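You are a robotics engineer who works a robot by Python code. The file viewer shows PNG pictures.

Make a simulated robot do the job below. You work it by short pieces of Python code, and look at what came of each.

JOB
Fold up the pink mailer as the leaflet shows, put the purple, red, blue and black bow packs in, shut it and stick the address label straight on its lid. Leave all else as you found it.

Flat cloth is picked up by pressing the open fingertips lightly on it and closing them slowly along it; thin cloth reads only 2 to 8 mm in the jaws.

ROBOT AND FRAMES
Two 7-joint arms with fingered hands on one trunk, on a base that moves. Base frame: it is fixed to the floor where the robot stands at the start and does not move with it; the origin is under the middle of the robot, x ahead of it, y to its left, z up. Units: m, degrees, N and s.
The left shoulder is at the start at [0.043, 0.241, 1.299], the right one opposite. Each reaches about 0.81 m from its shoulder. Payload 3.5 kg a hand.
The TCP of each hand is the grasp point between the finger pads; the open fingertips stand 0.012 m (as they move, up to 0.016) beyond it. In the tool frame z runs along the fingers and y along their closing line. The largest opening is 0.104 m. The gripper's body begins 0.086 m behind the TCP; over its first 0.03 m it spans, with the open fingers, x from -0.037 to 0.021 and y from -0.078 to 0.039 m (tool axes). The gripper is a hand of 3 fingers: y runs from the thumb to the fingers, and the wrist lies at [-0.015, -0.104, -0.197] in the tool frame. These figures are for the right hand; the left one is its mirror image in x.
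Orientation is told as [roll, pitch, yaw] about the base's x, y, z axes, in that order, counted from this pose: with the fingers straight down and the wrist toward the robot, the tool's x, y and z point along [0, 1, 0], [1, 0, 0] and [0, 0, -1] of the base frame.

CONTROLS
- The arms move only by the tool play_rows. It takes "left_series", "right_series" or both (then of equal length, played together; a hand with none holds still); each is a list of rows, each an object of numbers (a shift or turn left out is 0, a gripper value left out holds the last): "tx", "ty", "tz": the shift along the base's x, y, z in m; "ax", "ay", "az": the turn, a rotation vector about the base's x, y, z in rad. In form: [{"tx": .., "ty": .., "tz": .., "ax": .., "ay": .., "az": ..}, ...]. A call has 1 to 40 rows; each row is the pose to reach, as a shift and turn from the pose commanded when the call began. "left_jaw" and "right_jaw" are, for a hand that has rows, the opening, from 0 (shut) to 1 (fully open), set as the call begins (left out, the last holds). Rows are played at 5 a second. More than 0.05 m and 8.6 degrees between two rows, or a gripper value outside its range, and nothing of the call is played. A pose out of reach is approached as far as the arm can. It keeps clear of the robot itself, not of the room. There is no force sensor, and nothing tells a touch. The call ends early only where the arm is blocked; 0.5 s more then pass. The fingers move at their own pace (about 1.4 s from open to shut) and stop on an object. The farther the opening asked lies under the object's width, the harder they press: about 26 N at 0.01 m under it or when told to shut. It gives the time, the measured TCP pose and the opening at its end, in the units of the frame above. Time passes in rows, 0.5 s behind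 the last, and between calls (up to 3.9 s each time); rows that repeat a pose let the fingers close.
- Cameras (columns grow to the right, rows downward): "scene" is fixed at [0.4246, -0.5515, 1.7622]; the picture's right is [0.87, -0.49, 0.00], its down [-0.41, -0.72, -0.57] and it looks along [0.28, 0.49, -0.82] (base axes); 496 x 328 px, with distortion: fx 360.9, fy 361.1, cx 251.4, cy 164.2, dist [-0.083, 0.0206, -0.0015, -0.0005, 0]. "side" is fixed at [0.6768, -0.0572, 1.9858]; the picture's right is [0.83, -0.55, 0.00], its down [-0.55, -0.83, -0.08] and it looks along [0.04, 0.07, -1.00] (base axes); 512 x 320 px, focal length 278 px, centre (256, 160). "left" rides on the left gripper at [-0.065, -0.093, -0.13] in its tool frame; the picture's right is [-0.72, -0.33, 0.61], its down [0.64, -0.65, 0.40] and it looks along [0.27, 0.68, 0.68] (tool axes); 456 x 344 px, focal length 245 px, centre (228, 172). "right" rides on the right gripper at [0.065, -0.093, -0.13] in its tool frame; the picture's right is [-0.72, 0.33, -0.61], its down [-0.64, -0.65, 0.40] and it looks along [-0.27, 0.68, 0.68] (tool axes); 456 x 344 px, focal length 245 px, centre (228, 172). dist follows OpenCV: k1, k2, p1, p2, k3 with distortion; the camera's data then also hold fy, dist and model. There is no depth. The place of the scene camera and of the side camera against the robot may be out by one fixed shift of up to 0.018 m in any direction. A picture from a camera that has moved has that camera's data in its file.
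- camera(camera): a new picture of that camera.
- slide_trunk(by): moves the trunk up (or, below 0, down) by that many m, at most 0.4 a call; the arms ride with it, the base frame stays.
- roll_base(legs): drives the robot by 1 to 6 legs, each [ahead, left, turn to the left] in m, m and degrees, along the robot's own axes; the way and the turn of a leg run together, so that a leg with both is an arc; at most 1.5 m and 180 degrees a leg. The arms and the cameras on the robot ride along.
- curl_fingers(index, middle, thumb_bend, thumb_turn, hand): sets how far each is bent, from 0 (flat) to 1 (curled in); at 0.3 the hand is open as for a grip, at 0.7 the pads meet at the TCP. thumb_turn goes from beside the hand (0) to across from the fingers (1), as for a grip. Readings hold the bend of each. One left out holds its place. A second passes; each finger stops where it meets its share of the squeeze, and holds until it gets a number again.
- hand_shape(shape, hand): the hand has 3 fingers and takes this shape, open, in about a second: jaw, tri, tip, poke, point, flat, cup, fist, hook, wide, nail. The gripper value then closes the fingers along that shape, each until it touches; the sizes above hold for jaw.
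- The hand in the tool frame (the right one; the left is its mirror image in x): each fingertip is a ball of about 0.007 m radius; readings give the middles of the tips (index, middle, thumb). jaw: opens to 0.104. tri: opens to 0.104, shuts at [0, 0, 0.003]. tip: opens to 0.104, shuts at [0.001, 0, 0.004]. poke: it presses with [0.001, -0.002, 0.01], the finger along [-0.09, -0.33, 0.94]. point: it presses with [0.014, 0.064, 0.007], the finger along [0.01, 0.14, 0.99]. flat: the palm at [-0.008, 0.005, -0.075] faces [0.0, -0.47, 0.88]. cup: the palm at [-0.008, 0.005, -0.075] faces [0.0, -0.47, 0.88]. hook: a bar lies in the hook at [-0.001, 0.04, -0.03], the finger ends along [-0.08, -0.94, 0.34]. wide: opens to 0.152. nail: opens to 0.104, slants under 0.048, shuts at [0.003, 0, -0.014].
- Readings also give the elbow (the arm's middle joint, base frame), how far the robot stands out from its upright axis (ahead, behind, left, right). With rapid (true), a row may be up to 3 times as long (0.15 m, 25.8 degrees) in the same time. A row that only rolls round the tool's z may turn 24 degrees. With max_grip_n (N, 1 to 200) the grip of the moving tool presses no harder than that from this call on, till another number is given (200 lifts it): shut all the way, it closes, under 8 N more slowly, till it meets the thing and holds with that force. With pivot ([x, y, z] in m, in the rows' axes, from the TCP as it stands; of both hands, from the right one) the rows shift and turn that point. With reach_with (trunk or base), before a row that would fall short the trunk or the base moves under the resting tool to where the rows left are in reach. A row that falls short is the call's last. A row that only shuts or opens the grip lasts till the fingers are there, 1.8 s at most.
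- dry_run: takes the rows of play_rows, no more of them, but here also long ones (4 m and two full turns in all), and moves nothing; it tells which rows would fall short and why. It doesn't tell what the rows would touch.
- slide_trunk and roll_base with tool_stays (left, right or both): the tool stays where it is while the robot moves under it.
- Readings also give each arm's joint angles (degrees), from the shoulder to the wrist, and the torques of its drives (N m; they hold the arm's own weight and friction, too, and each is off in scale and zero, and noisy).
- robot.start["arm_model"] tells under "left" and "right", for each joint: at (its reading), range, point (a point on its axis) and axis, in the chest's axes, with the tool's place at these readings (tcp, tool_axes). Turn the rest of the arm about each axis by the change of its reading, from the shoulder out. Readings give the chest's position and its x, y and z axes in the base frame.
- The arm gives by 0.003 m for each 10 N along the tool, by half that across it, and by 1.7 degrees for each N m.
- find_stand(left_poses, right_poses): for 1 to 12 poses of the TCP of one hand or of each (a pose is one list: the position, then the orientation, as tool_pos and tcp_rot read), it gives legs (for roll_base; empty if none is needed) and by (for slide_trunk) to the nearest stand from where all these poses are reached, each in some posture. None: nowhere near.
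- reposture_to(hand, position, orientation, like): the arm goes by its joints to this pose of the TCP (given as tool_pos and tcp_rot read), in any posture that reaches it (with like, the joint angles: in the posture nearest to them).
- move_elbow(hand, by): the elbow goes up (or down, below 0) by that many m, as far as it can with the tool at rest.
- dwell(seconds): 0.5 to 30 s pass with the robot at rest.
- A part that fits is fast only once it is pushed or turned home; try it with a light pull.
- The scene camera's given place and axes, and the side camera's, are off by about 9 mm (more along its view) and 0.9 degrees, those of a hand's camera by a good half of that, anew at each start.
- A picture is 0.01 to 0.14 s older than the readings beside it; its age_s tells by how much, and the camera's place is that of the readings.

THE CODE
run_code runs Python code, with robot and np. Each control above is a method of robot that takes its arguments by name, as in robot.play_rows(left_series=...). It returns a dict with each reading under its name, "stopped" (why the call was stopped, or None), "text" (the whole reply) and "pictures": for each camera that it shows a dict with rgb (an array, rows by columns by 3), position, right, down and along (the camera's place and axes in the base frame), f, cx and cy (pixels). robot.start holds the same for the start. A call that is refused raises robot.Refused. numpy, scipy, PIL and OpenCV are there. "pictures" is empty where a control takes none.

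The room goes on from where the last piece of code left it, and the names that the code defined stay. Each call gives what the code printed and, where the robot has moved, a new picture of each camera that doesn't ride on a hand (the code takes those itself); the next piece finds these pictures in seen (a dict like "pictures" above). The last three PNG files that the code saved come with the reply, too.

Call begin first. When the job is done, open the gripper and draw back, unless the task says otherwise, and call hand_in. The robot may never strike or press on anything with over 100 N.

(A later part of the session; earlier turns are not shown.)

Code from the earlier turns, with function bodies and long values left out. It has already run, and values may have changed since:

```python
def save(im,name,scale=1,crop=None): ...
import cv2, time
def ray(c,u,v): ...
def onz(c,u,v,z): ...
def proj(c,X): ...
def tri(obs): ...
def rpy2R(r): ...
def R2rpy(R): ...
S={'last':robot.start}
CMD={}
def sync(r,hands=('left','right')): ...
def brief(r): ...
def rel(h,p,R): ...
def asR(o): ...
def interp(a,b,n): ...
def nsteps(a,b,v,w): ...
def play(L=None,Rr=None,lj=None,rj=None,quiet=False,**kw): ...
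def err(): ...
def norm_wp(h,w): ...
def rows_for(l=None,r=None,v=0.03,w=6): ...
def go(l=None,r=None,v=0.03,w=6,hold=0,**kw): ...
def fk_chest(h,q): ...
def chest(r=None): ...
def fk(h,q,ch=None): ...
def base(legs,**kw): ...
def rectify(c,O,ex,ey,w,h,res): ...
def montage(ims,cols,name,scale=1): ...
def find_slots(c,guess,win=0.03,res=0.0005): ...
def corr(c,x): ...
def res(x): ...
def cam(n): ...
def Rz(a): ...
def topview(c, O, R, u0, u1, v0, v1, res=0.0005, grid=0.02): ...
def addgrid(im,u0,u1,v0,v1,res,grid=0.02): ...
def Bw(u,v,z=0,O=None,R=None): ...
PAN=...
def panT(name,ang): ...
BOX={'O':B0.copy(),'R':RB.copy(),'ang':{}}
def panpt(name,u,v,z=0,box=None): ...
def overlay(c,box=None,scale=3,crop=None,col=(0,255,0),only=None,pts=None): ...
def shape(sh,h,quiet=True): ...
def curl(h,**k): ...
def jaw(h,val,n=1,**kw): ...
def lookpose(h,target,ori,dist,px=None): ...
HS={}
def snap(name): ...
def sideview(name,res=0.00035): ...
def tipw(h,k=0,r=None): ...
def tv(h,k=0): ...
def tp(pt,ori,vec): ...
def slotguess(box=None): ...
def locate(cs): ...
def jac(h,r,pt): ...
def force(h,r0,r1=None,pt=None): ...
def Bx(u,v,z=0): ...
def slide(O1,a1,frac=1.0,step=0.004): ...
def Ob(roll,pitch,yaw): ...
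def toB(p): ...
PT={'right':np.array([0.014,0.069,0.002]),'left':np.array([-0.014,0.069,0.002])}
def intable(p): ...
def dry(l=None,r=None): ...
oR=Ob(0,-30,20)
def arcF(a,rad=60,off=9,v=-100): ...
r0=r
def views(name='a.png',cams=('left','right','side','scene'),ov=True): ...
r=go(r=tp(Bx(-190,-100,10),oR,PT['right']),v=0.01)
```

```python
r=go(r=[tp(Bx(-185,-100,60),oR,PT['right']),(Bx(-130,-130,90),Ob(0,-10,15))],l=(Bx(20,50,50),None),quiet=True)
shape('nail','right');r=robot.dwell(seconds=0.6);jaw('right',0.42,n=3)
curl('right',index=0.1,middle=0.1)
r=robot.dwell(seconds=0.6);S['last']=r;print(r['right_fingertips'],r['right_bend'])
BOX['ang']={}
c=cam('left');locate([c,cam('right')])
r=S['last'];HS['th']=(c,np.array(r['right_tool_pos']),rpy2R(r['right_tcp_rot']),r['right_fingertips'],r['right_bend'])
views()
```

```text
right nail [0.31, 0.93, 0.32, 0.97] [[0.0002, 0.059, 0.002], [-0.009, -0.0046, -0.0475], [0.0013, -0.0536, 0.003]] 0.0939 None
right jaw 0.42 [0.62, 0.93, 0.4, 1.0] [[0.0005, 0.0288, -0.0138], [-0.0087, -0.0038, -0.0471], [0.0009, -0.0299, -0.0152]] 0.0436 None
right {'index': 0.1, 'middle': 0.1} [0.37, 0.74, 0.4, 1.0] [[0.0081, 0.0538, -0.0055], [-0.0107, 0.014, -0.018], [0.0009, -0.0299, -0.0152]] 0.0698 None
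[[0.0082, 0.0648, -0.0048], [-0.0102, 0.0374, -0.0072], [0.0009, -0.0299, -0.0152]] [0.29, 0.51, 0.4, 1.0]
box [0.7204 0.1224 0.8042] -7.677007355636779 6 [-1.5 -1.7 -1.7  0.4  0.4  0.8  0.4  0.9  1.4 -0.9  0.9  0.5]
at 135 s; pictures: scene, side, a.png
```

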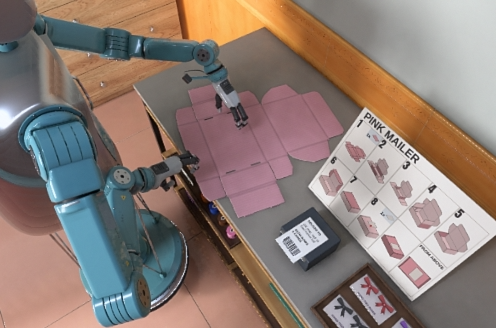

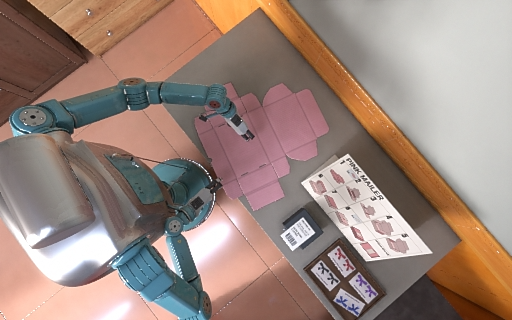

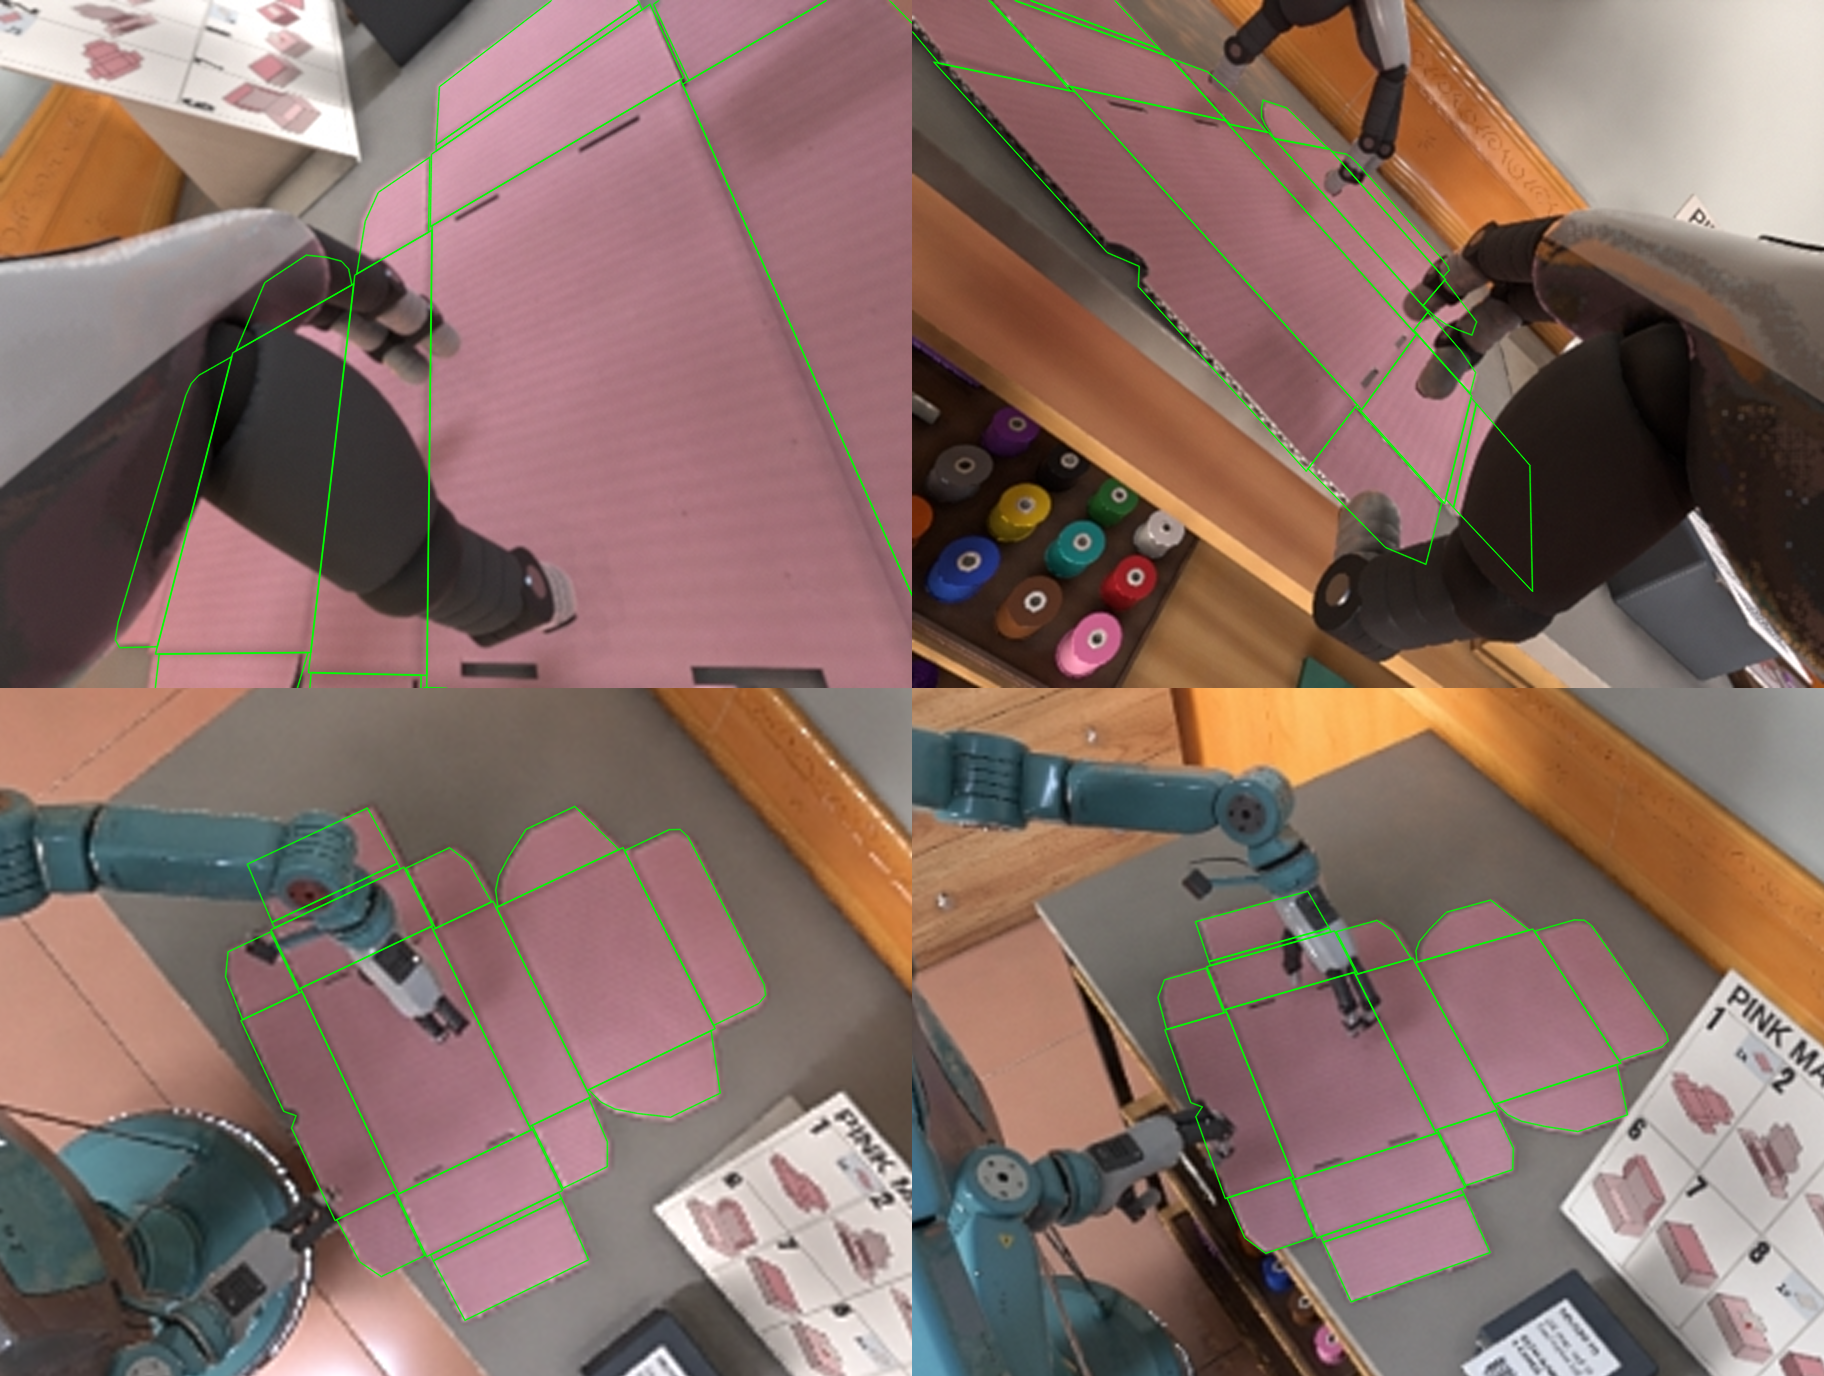

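```python
r=robot.dwell(seconds=2.5);S['last']=r;print(r['right_fingertips'],r['right_bend'])
print([intable(Bx(-152,v)) for v in(-120,-105,0,100)])
oR=Ob(0,-15,-3);TT=tv('right',2)
wl=[(Bx(-45,0,45),Ob(0,0,-80)),(Bx(-45,0,18),None)]
wr=[tp(Bx(-180,-108,60),oR,TT),tp(Bx(-180,-108,-15),oR,TT)]
if dry(l=wl,r=wr):
    r=go(l=wl,r=wr,v=0.02,hold=1);r0=r
    r=go(l=(Bx(-45,0,7.5),None),v=0.005,quiet=True);print(force('left',r0,pt=CMD['left'][0]))
    r=go(r=tp(Bx(-148,-108,-15),oR,TT),v=0.008,quiet=True);r1=r
    for a in(10,20,30,45,60):
        r=go(r=tp(arcF(a,65,11,-108),oR,TT),v=0.005,quiet=True)
        print(a,force('right',r1,pt=tipw('right',2)),force('left',r0,pt=CMD['left'][0]),r['right_fingertips'][2]);err()
    BOX['ang']={'front':60};views()
```

```text
[[0.0099, 0.0841, -0.0119], [-0.0109, 0.0921, -0.0082], [0.0009, -0.0299, -0.0152]] [0.1, 0.1, 0.4, 1.0]
[np.float64(-24.302291318223375), np.float64(-20.817072125531073), np.float64(3.5794622233142), np.float64(26.814256841262175)]
right hand would fall short: row 1, 2 (row 1: the arm would meet the robot's body; short by 0.032 m and 13.0 degrees; another posture of the arm reaches the last pose; with reach_with the robot looks for a place from which the rows are in reach)
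at 137 s; pictures: scene, side
```

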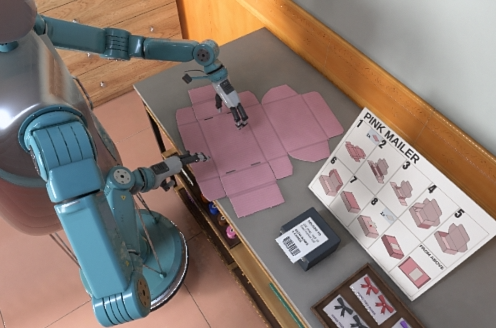

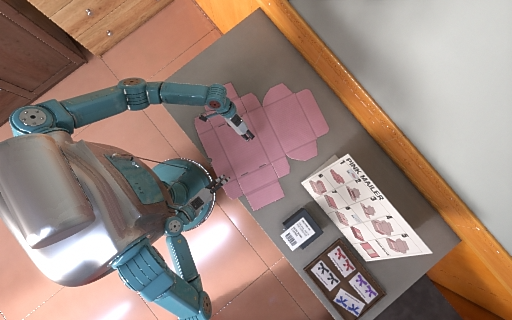

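```python
r=base([[-0.04,-0.07,-8]])
if dry(l=wl,r=wr):
    r=go(l=wl,r=wr,v=0.02,hold=1);r0=r
    r=go(l=(Bx(-45,0,7.5),None),v=0.005,quiet=True);print(force('left',r0,pt=CMD['left'][0]))
    r=go(r=tp(Bx(-148,-108,-15),oR,TT),v=0.008,quiet=True);r1=r
    for a in(10,20,30,45,60):
        r=go(r=tp(arcF(a,65,11,-108),oR,TT),v=0.005,quiet=True)
        print(a,force('right',r1,pt=tipw('right',2)),force('left',r0,pt=CMD['left'][0]),r['right_fingertips'][2]);err()
    BOX['ang']={'front':60};views()
```

```text
t=138.6 stopped=None
 left: [0.7047 0.0257 0.8536] [-0.3, 0.1, -82.4] gap 0.0813 q [56.8, 4.0, -57.3, 62.0, 65.8, -63.1, -40.3]
 right: [ 0.4588 -0.0851  0.8623] [0.3, -19.4, -0.6] gap 0.0998 q [-11.8, 48.8, -57.6, 143.9, -46.0, -73.7, 75.0]
[0.1936, 0.0943, -1.7] [0.2298, 0.094, 1.2414]
right hand would fall short: row 1, 2 (row 1: the arm would meet the robot's body; short by 0.137 m and 10.0 degrees; another posture of the arm reaches the last pose; with reach_with the robot looks for a place from which the rows are in reach)
at 139 s; pictures: scene, side
```

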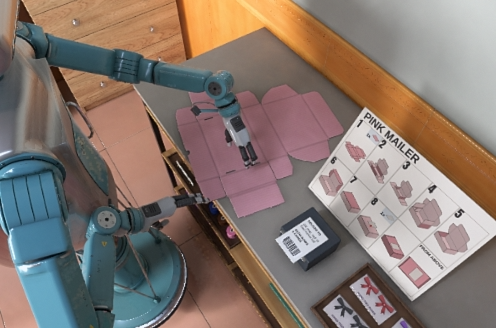

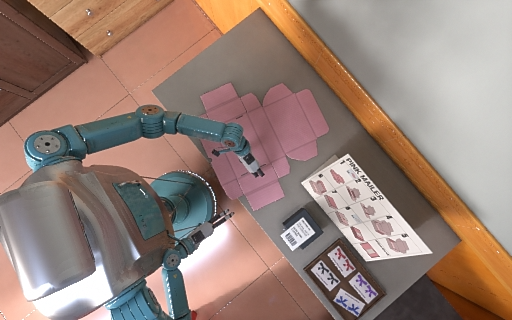

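```python
def trunk(by,**kw):
    r=robot.slide_trunk(by=by,**kw);S['last']=r;sync(r);brief(r);print(r['chest position'],r['chest axes'][0]);return r
trunk(0.05)
r=base([[-0.04,0.0,0]])
dry(l=wl,r=wr)
dry(r=[tp(Bx(-100,-150,100),oR,TT)]+wr)
```

```text
t=139.8 stopped=None
 left: [0.7057 0.0259 0.9017] [-0.4, 0.1, -82.5] gap 0.0813 q [52.0, -1.3, -45.9, 57.1, 57.8, -68.0, -46.4]
 right: [ 0.458  -0.0861  0.912 ] [0.2, -19.3, -0.6] gap 0.0998 q [-35.4, 28.0, -29.2, 143.0, -39.1, -53.6, 49.8]
[0.2205, 0.0954, 1.2913] [0.997, -0.0325, -0.0702]
t=141.0 stopped=None
 left: [0.6644 0.0262 0.9039] [-0.1, 0.1, -82.4] gap 0.0813 q [52.1, -1.2, -46.0, 57.2, 57.9, -68.0, -46.4]
 right: [ 0.4184 -0.0839  0.9127] [0.3, -19.4, -0.6] gap 0.0999 q [-35.4, 28.1, -29.3, 143.1, -39.3, -53.7, 50.0]
[0.1516, 0.095, -1.8] [0.1777, 0.0952, 1.2905]
every row is in reach
every row is in reach
at 141 s; pictures: scene, side
```

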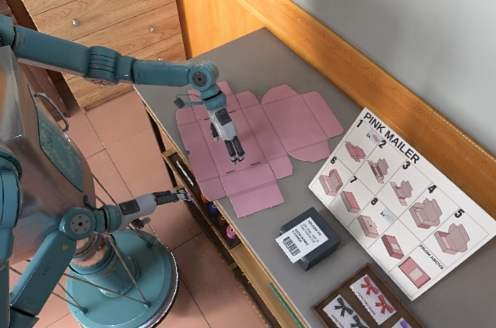

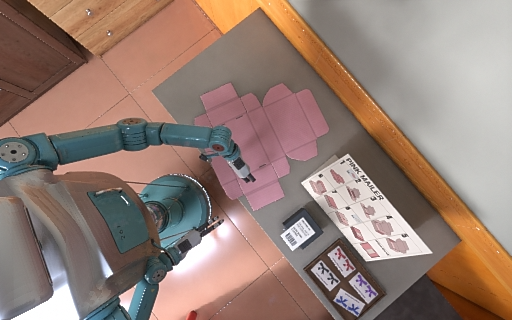

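```python
r=go(l=wl,r=wr,v=0.02,hold=1);r0=r
r=go(l=(Bx(-45,0,7.5),None),v=0.005,quiet=True);print(force('left',r0,pt=CMD['left'][0]))
r=go(r=tp(Bx(-148,-108,-15),oR,TT),v=0.008,quiet=True);r1=r
for a in(10,20,30,45,60):
    r=go(r=tp(arcF(a,65,11,-108),oR,TT),v=0.005,quiet=True)
    print(a,force('right',r1,pt=tipw('right',2)),force('left',r0,pt=CMD['left'][0]),r['right_fingertips'][2]);err()
BOX['ang']={'front':60};views()
```

```text
t=144.5 stopped=None
 left: [0.6772 0.1297 0.8222] [-0.2, -0.2, -87.8] gap 0.0813 q [49.5, 4.8, -41.3, 42.5, 67.8, -65.8, -74.1]
 right: [0.5598 0.0323 0.7819] [-0.2, -15.0, -10.5] gap 0.0999 q [6.1, 6.2, -49.9, 90.3, -43.0, -63.6, 71.5]
 err left [1.4 1.3 0. ] [-0.2  0.2 -0.1] err right [ 0.2 -0.1 -0.4] [-0.2  0.   0.1]
[-0.6  1.   5.4]
10 [ 0.7  0.  -2.2] [-0.6  0.9  5.7] [0.0009, -0.0299, -0.0152]
 err left [3.  1.5 3.4] [-0.7  0.1 -0.1] err right [-0.6 -0.2 -0.5] [-0.2 -0.1  0.1]
20 [ 0.5 -0.6 -4. ] [-0.2  0.3  5.7] [0.0014, -0.0309, -0.0144]
 err left [1.1 1.4 3.2] [-0.8  0.2 -0. ] err right [-0.7 -0.6 -2.4] [-0.2 -0.2  0.3]
30 [-0.5 -0.8 -5.1] [-0.9  0.3  8.5] [0.0014, -0.0309, -0.0144]
 err left [ 2.1 -0.3  3.8] [-0.6 -0.  -0.2] err right [ 0.5 -0.5 -1.8] [-0.2 -0.3  0.1]
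45 [ 0.  -1.6 -6.6] [0.3 0.6 8.2] [0.0014, -0.0309, -0.0144]
 err left [0.7 0.8 5.8] [-0.6 -0.   0.1] err right [ 0.9 -0.7 -2.3] [-0.2 -0.3  0.2]
60 [-4.5 -2.  -4.1] [1.  0.6 8.2] [0.0014, -0.0309, -0.0144]
 err left [1.  0.7 5.8] [-0.4 -0.  -0. ] err right [-0.2  0.  -2.8] [-0.2 -0.3  0.2]
at 152 s; pictures: scene, side, a.png
```

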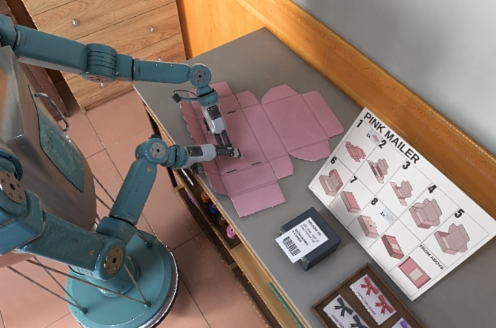

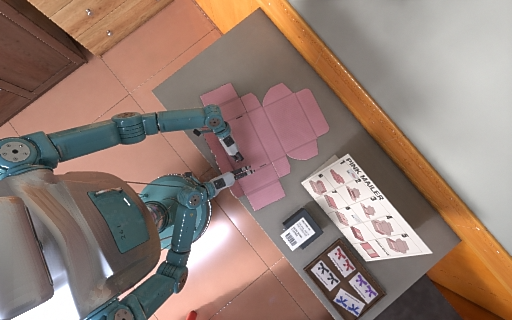

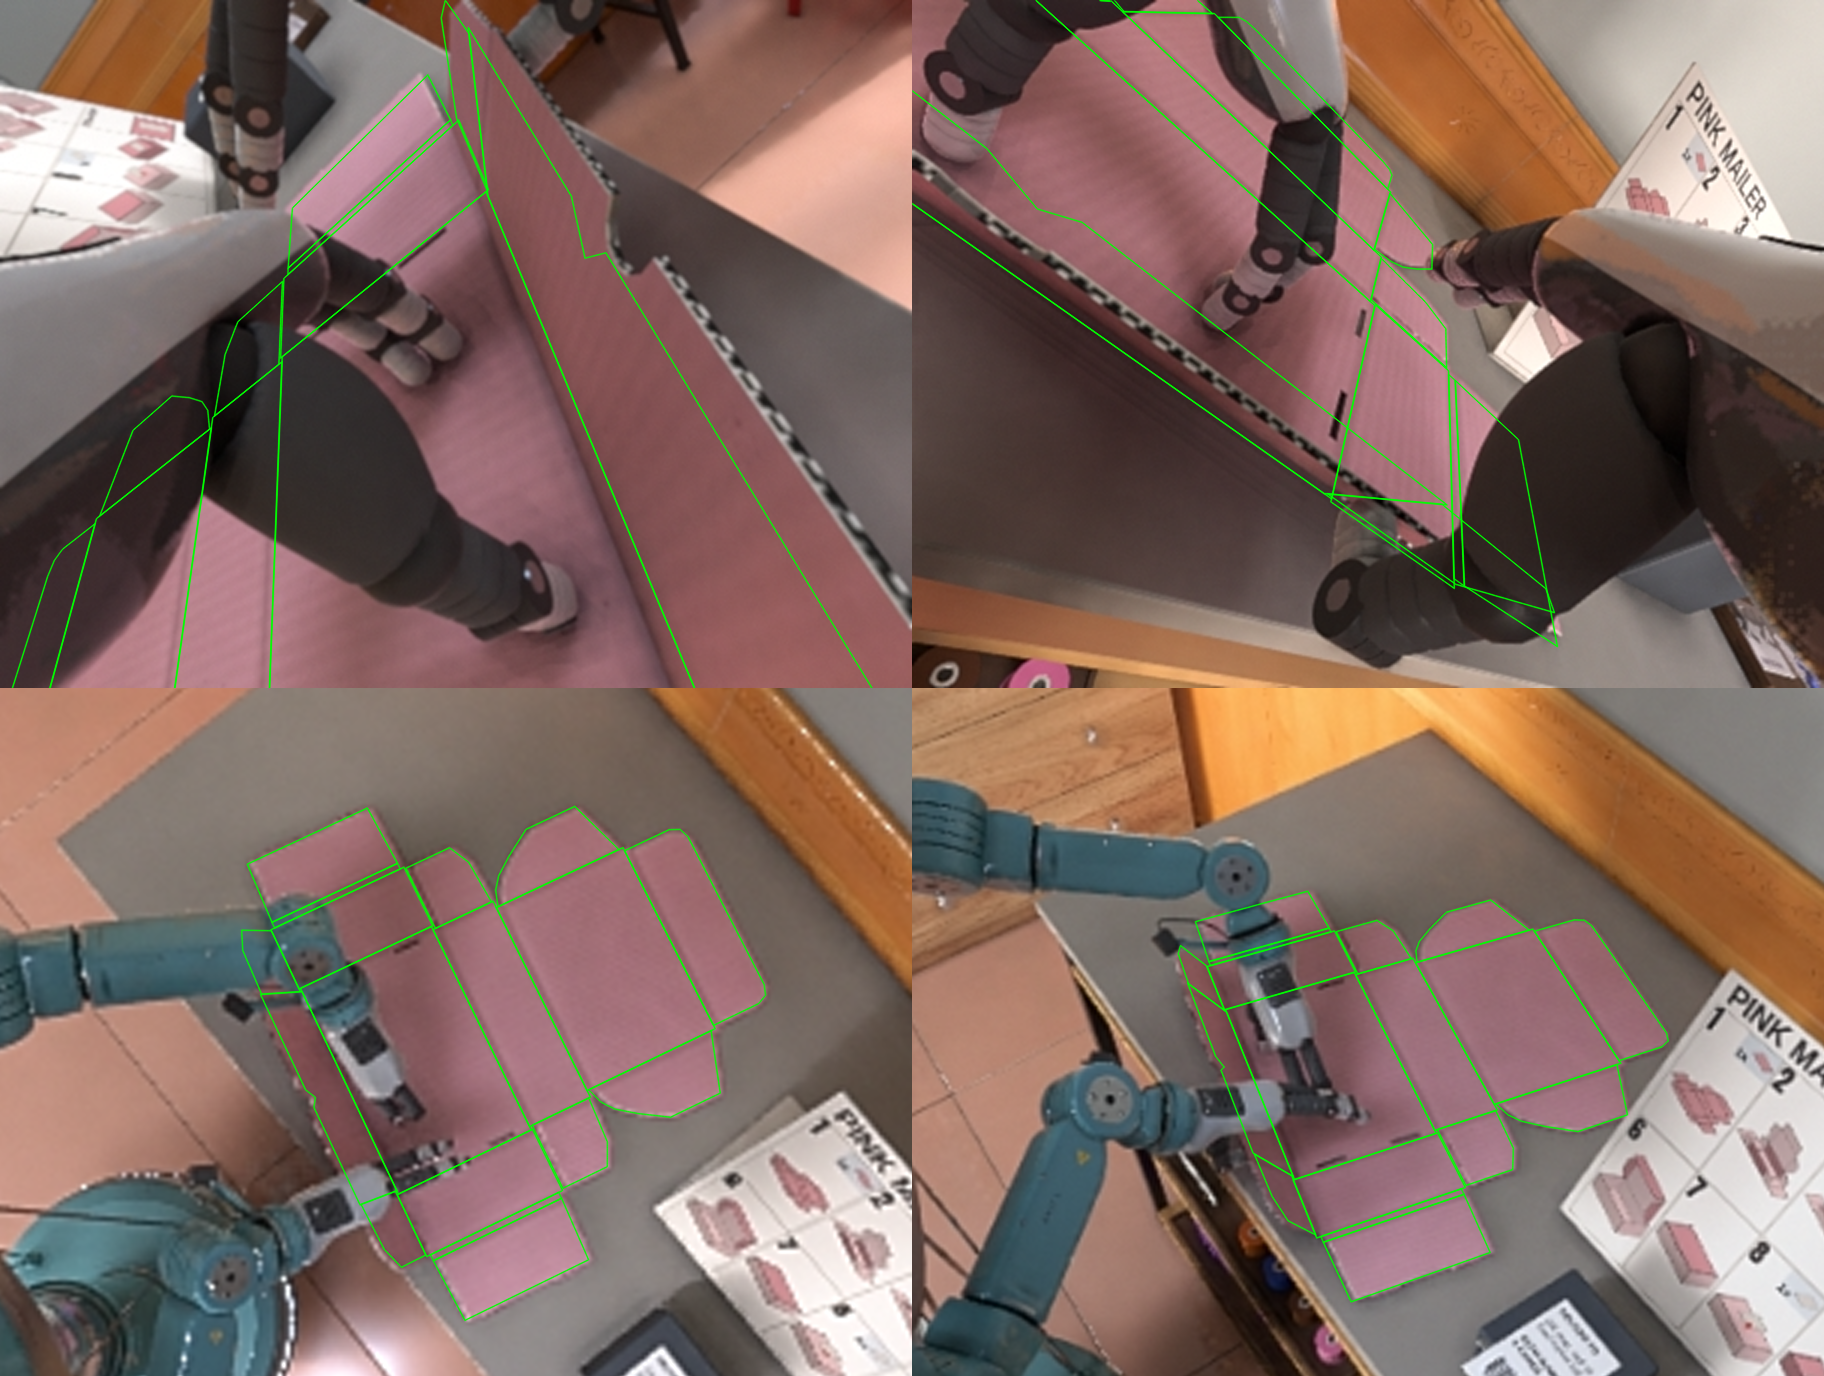

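```python
r=go(l=(Bx(-45,0,6),None),v=0.005,quiet=True)
for a in(70,80,86):
    r=go(r=tp(arcF(a,65,11,-108),oR,TT),v=0.005,quiet=True)
    print(a,force('right',r1,pt=tipw('right',2)),force('left',r0,pt=CMD['left'][0]),r['right_fingertips'][2]);err()
def fan(c,name,angs,scale=2,box=None):
    box=box or BOX
    im=np.ascontiguousarray(cv2.resize(c['rgb'],None,fx=scale,fy=scale,interpolation=cv2.INTER_CUBIC))
    par,hp,ax,poly=PAN[name];hp=np.array(hp,float);ax=np.array(ax,float)
    nrm=np.array([-ax[1],ax[0]]);dist=[abs((np.array(p)-hp)@nrm) for p in poly];far=[p for p,d in zip(poly,dist) if d>max(dist)-1]
    far=sorted(far,key=lambda p:np.array(p)@ax);a,b=np.array(far[0],float),np.array(far[-1],float)
    for an in angs:
        bb=dict(box);bb['ang']=dict(box['ang']);bb['ang'][name]=an
        Q=np.array([panpt(name,*(a+(b-a)*t),0,bb) for t in np.linspace(0,1,21)]);Q=Q[(Q-c['position'])@c['along']>0.03]
        uv=proj(c,Q)*scale;ok=(uv[:,0]>0)&(uv[:,0]<im.shape[1])&(uv[:,1]>0)&(uv[:,1]<im.shape[0])
        if ok.sum()==0: continue
        cv2.polylines(im,[np.round((uv-0.5)*16).astype(np.int32)],False,(0,255,0),1,cv2.LINE_AA,4)
        q=uv[ok][ok.sum()//2];cv2.putText(im,str(an),(int(q[0]),int(q[1])),0,0.5,(255,255,0),1)
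    return im
i1=fan(cam('left'),'front',range(40,101,10))
r=go(r=[tp(arcF(a,65,11,-108),oR,TT) for a in(70,55,40,25)],v=0.006,quiet=True)
print(force('right',r1,pt=tipw('right',2)))
i2=fan(cam('left'),'front',range(20,101,10))
robot.dwell(seconds=5)
i3=fan(cam('left'),'front',range(20,101,10));i4=fan(cam('right'),'front',range(20,101,10))
montage([i1,i2,i3,i4],2,'a.png')
```

```text
70 [-4.5 -1.7 -4.5] [1.3 0.1 8.3] [0.0014, -0.0309, -0.0144]
 err left [ 0.9 -1.   4.8] [-0.6 -0.2  0.1] err right [ 0.2 -0.4 -1. ] [-0.2 -0.3  0.2]
80 [-5.3 -1.9 -3.3] [ 1.9 -0.2  7.8] [0.0014, -0.0309, -0.0144]
 err left [ 2.6 -1.3  3.9] [-0.8 -0.3  0.2] err right [-0.2 -0.1 -1.9] [-0.2 -0.3  0.2]
86 [-6.4 -1.5 -2.5] [ 1.7 -0.4  7.1] [0.0014, -0.0309, -0.0144]
 err left [ 2.6 -1.3  3.4] [-0.8 -0.3  0.2] err right [-1.2 -0.3 -0.7] [-0.1 -0.2  0.3]
[ 1.2  0.3 -1.4]
at 163 s; pictures: scene, side, a.png
```

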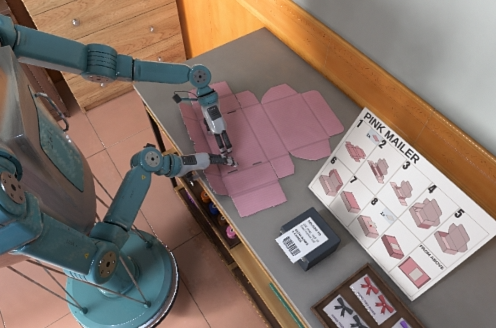

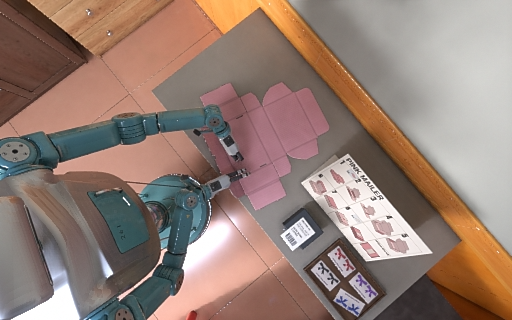

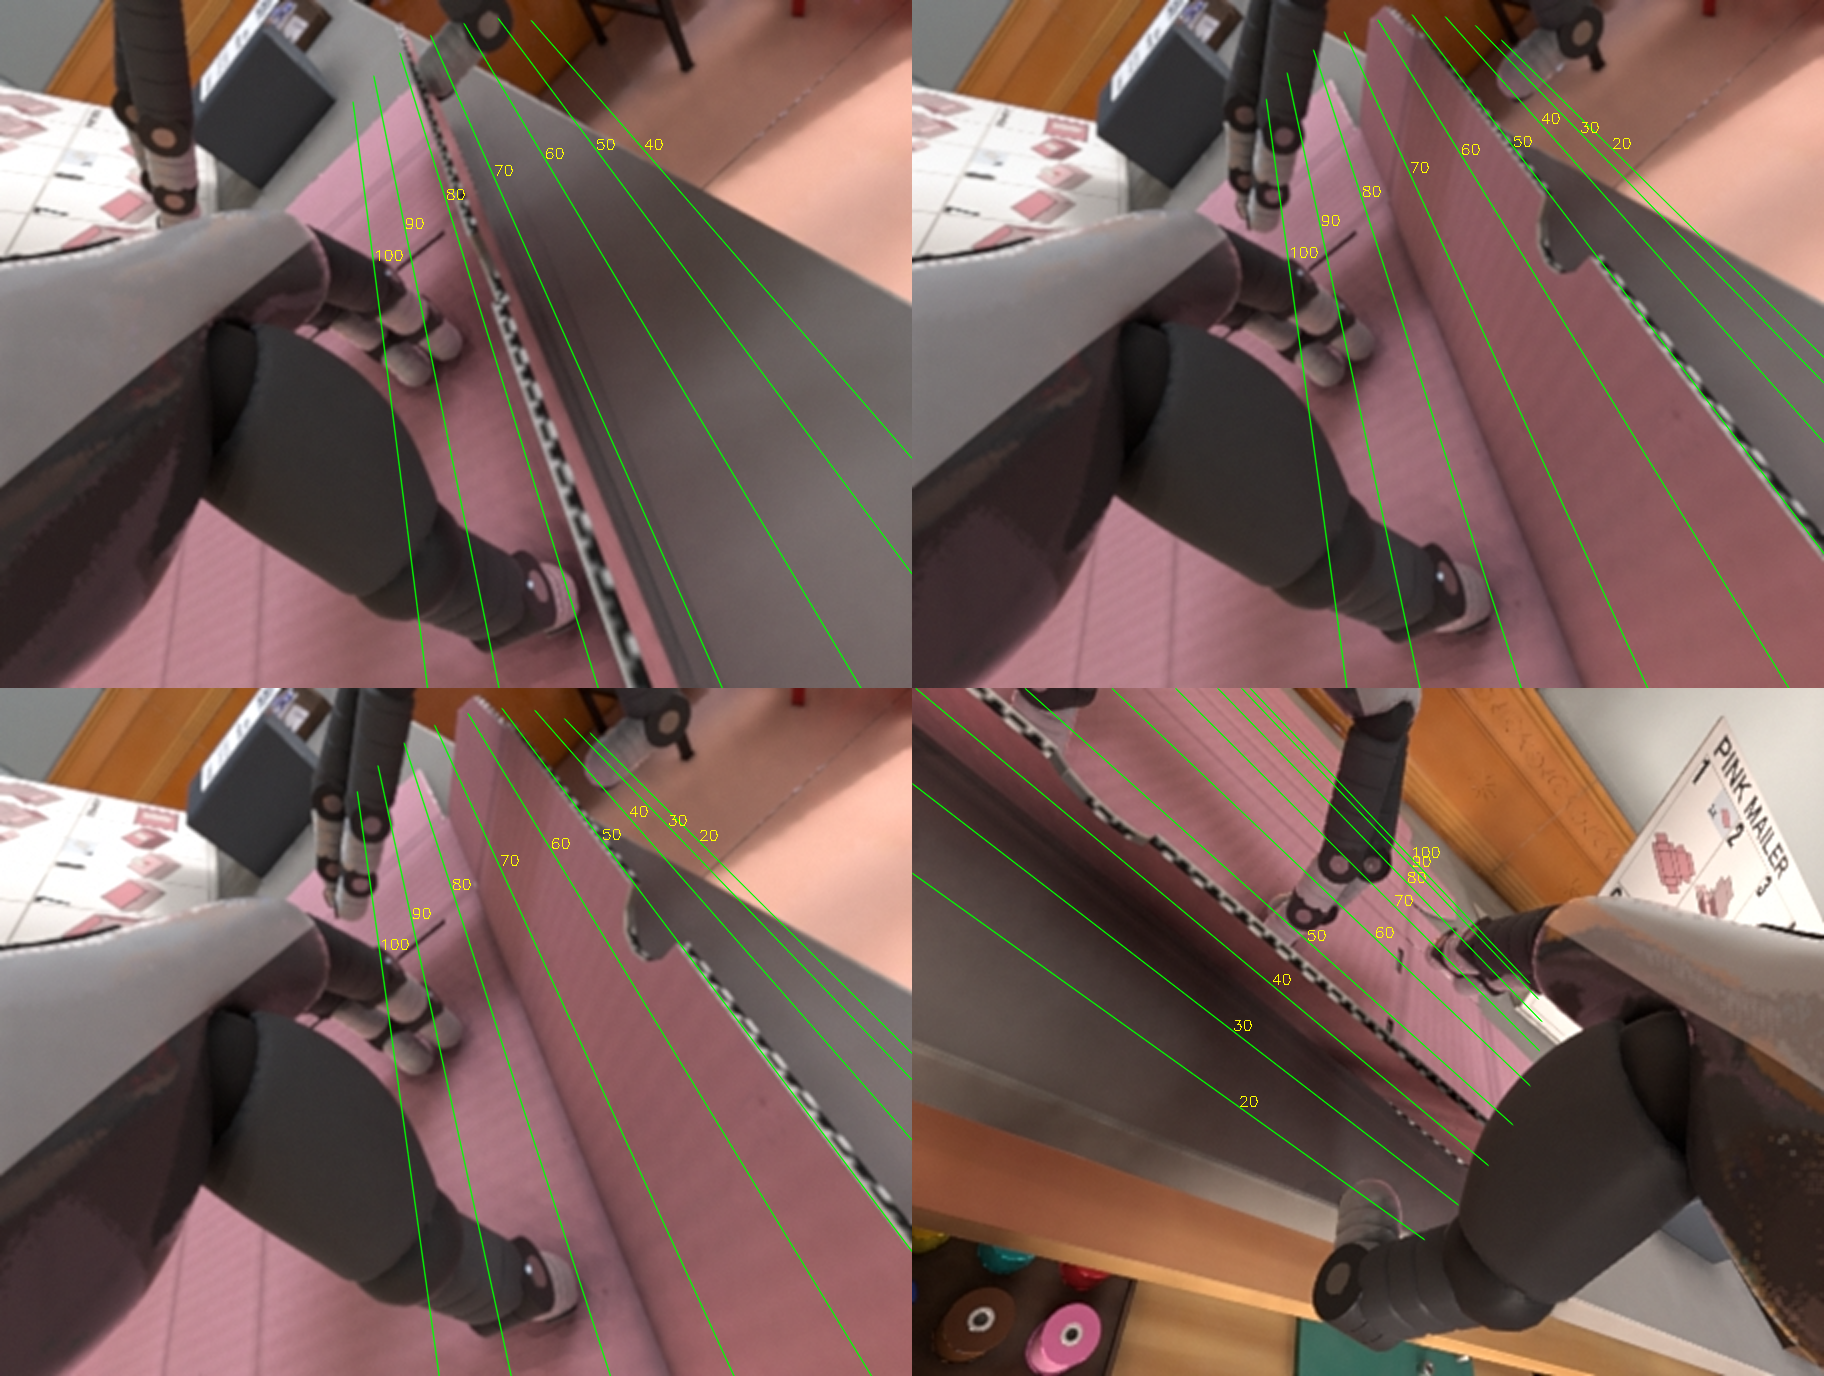

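```python
wl=[(Bx(-45,0,30),None),(Bx(12,-5,30),Ob(0,0,-72)),(Bx(12,-5,18),None)]
if dry(l=wl+[(Bx(12,-5,5),None)]):
    r=go(l=wl,v=0.02,hold=1);r0=r
    r=go(l=(Bx(12,-5,5.5),None),v=0.005,quiet=True);print(force('left',r0,pt=CMD['left'][0]))
    r=go(r=[tp(arcF(a,63,11,-108),oR,TT) for a in(40,55,70,85)],v=0.006,quiet=True)
    ims=[]
    for a in(100,114,126):
        r=go(r=tp(arcF(a,61,11,-108),oR,TT),v=0.005,quiet=True)
        print(a,force('right',r1,pt=tipw('right',2)),force('left',r0,pt=CMD['left'][0]),r['right_fingertips'][2]);err()
    BOX['ang']={'front':120};views()
    save(fan(S['c']['left'],'front',range(80,131,10)),'b.png')
```

```text
left hand would fall short: row 2, 3, 4 (row 2: the arm is stretched; short by 0.014 m and 2.0 degrees; the last pose is in reach with the trunk moved by -0.1 m; with reach_with the robot looks for a place from which the rows are in reach)
at 163 s; pictures: scene, side
```

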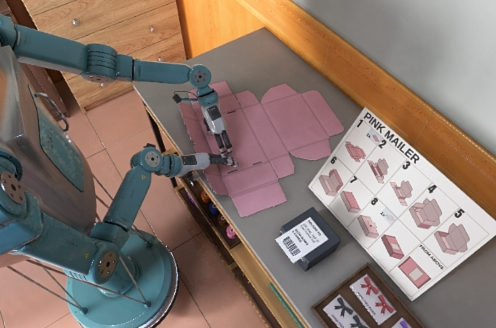

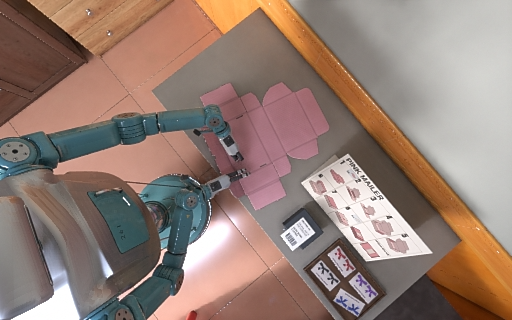

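```python
r=go(l=(Bx(-40,0,30),None),quiet=True)
r=base([[0.05,0.02,0]],tool_stays='both')
wl=[(Bx(12,-5,30),Ob(0,0,-72)),(Bx(12,-5,18),None)]
if dry(l=wl+[(Bx(12,-5,5),None)],r=[tp(arcF(a,63,11,-108),oR,TT) for a in(40,85,126)]):
    r=go(l=wl,r=tp(arcF(25,63,11,-108),oR,TT),v=0.02,hold=1);r0=r;r1=r
    r=go(l=(Bx(12,-5,5.5),None),v=0.005,quiet=True);print(force('left',r0,pt=CMD['left'][0]))
    r=go(r=[tp(arcF(a,63,11,-108),oR,TT) for a in(40,55,70,85)],v=0.006,quiet=True)
    for a in(100,114,126):
        r=go(r=tp(arcF(a,61,11,-108),oR,TT),v=0.005,quiet=True)
        print(a,force('right',r1,pt=tipw('right',2)),force('left',r0,pt=CMD['left'][0]),r['right_fingertips'][2]);err()
    BOX['ang']={'front':120};views()
    save(fan(S['c']['left'],'front',range(80,131,10)),'b.png')
```

```text
t=166.1 stopped=None
 left: [0.68   0.1286 0.8344] [-0.2, 0.1, -87.6] gap 0.0815 q [41.0, 9.9, -43.5, 64.9, 62.5, -67.8, -59.7]
 right: [0.5956 0.0273 0.8137] [-0.2, -15.1, -10.4] gap 0.0999 q [3.2, 11.1, -48.9, 102.4, -39.8, -68.1, 66.5]
[0.2035, 0.112, -1.8] [0.2311, 0.1131, 1.2914]
every row is in reach
t=167.3 stopped=None
 left: [0.7331 0.116  0.8234] [-0.1, 0.0, -79.6] gap 0.0815 q [48.5, 1.6, -41.2, 43.5, 62.0, -60.3, -63.2]
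 right: [0.5988 0.0254 0.8134] [-0.3, -15.1, -10.4] gap 0.0999 q [3.5, 11.0, -48.7, 102.1, -39.5, -68.0, 66.3]
 err left [1.5 0.2 1.2] [-0.   0.1  0.1] err right [ 0.3 -1.8 -0.5] [-0.3 -0.   0.2]
[-0.5  0.4  6.2]
100 [-7.   0.1  2.3] [ 2.1 -1.4  5.9] [0.0012, -0.0313, -0.015]
 err left [ 3.7 -2.4  4. ] [-0.6 -0.5  0.3] err right [0.4 0.7 0.9] [-0.2 -0.2  0.3]
114 [-6.8 -0.   2.7] [ 1.9 -0.7  6.3] [0.0012, -0.0313, -0.015]
 err left [ 3.9 -0.6  4.3] [-0.7 -0.5  0.2] err right [0.3 0.  1.4] [-0.2 -0.2  0.2]
126 [-8.6 -1.   4.1] [ 1.7 -0.5  5.6] [0.0012, -0.0313, -0.015]
 err left [ 3.9 -0.2  4.1] [-0.7 -0.4  0.2] err right [0.3 0.7 2.2] [-0.2 -0.1  0.2]
at 175 s; pictures: scene, side, a.png, b.png
```

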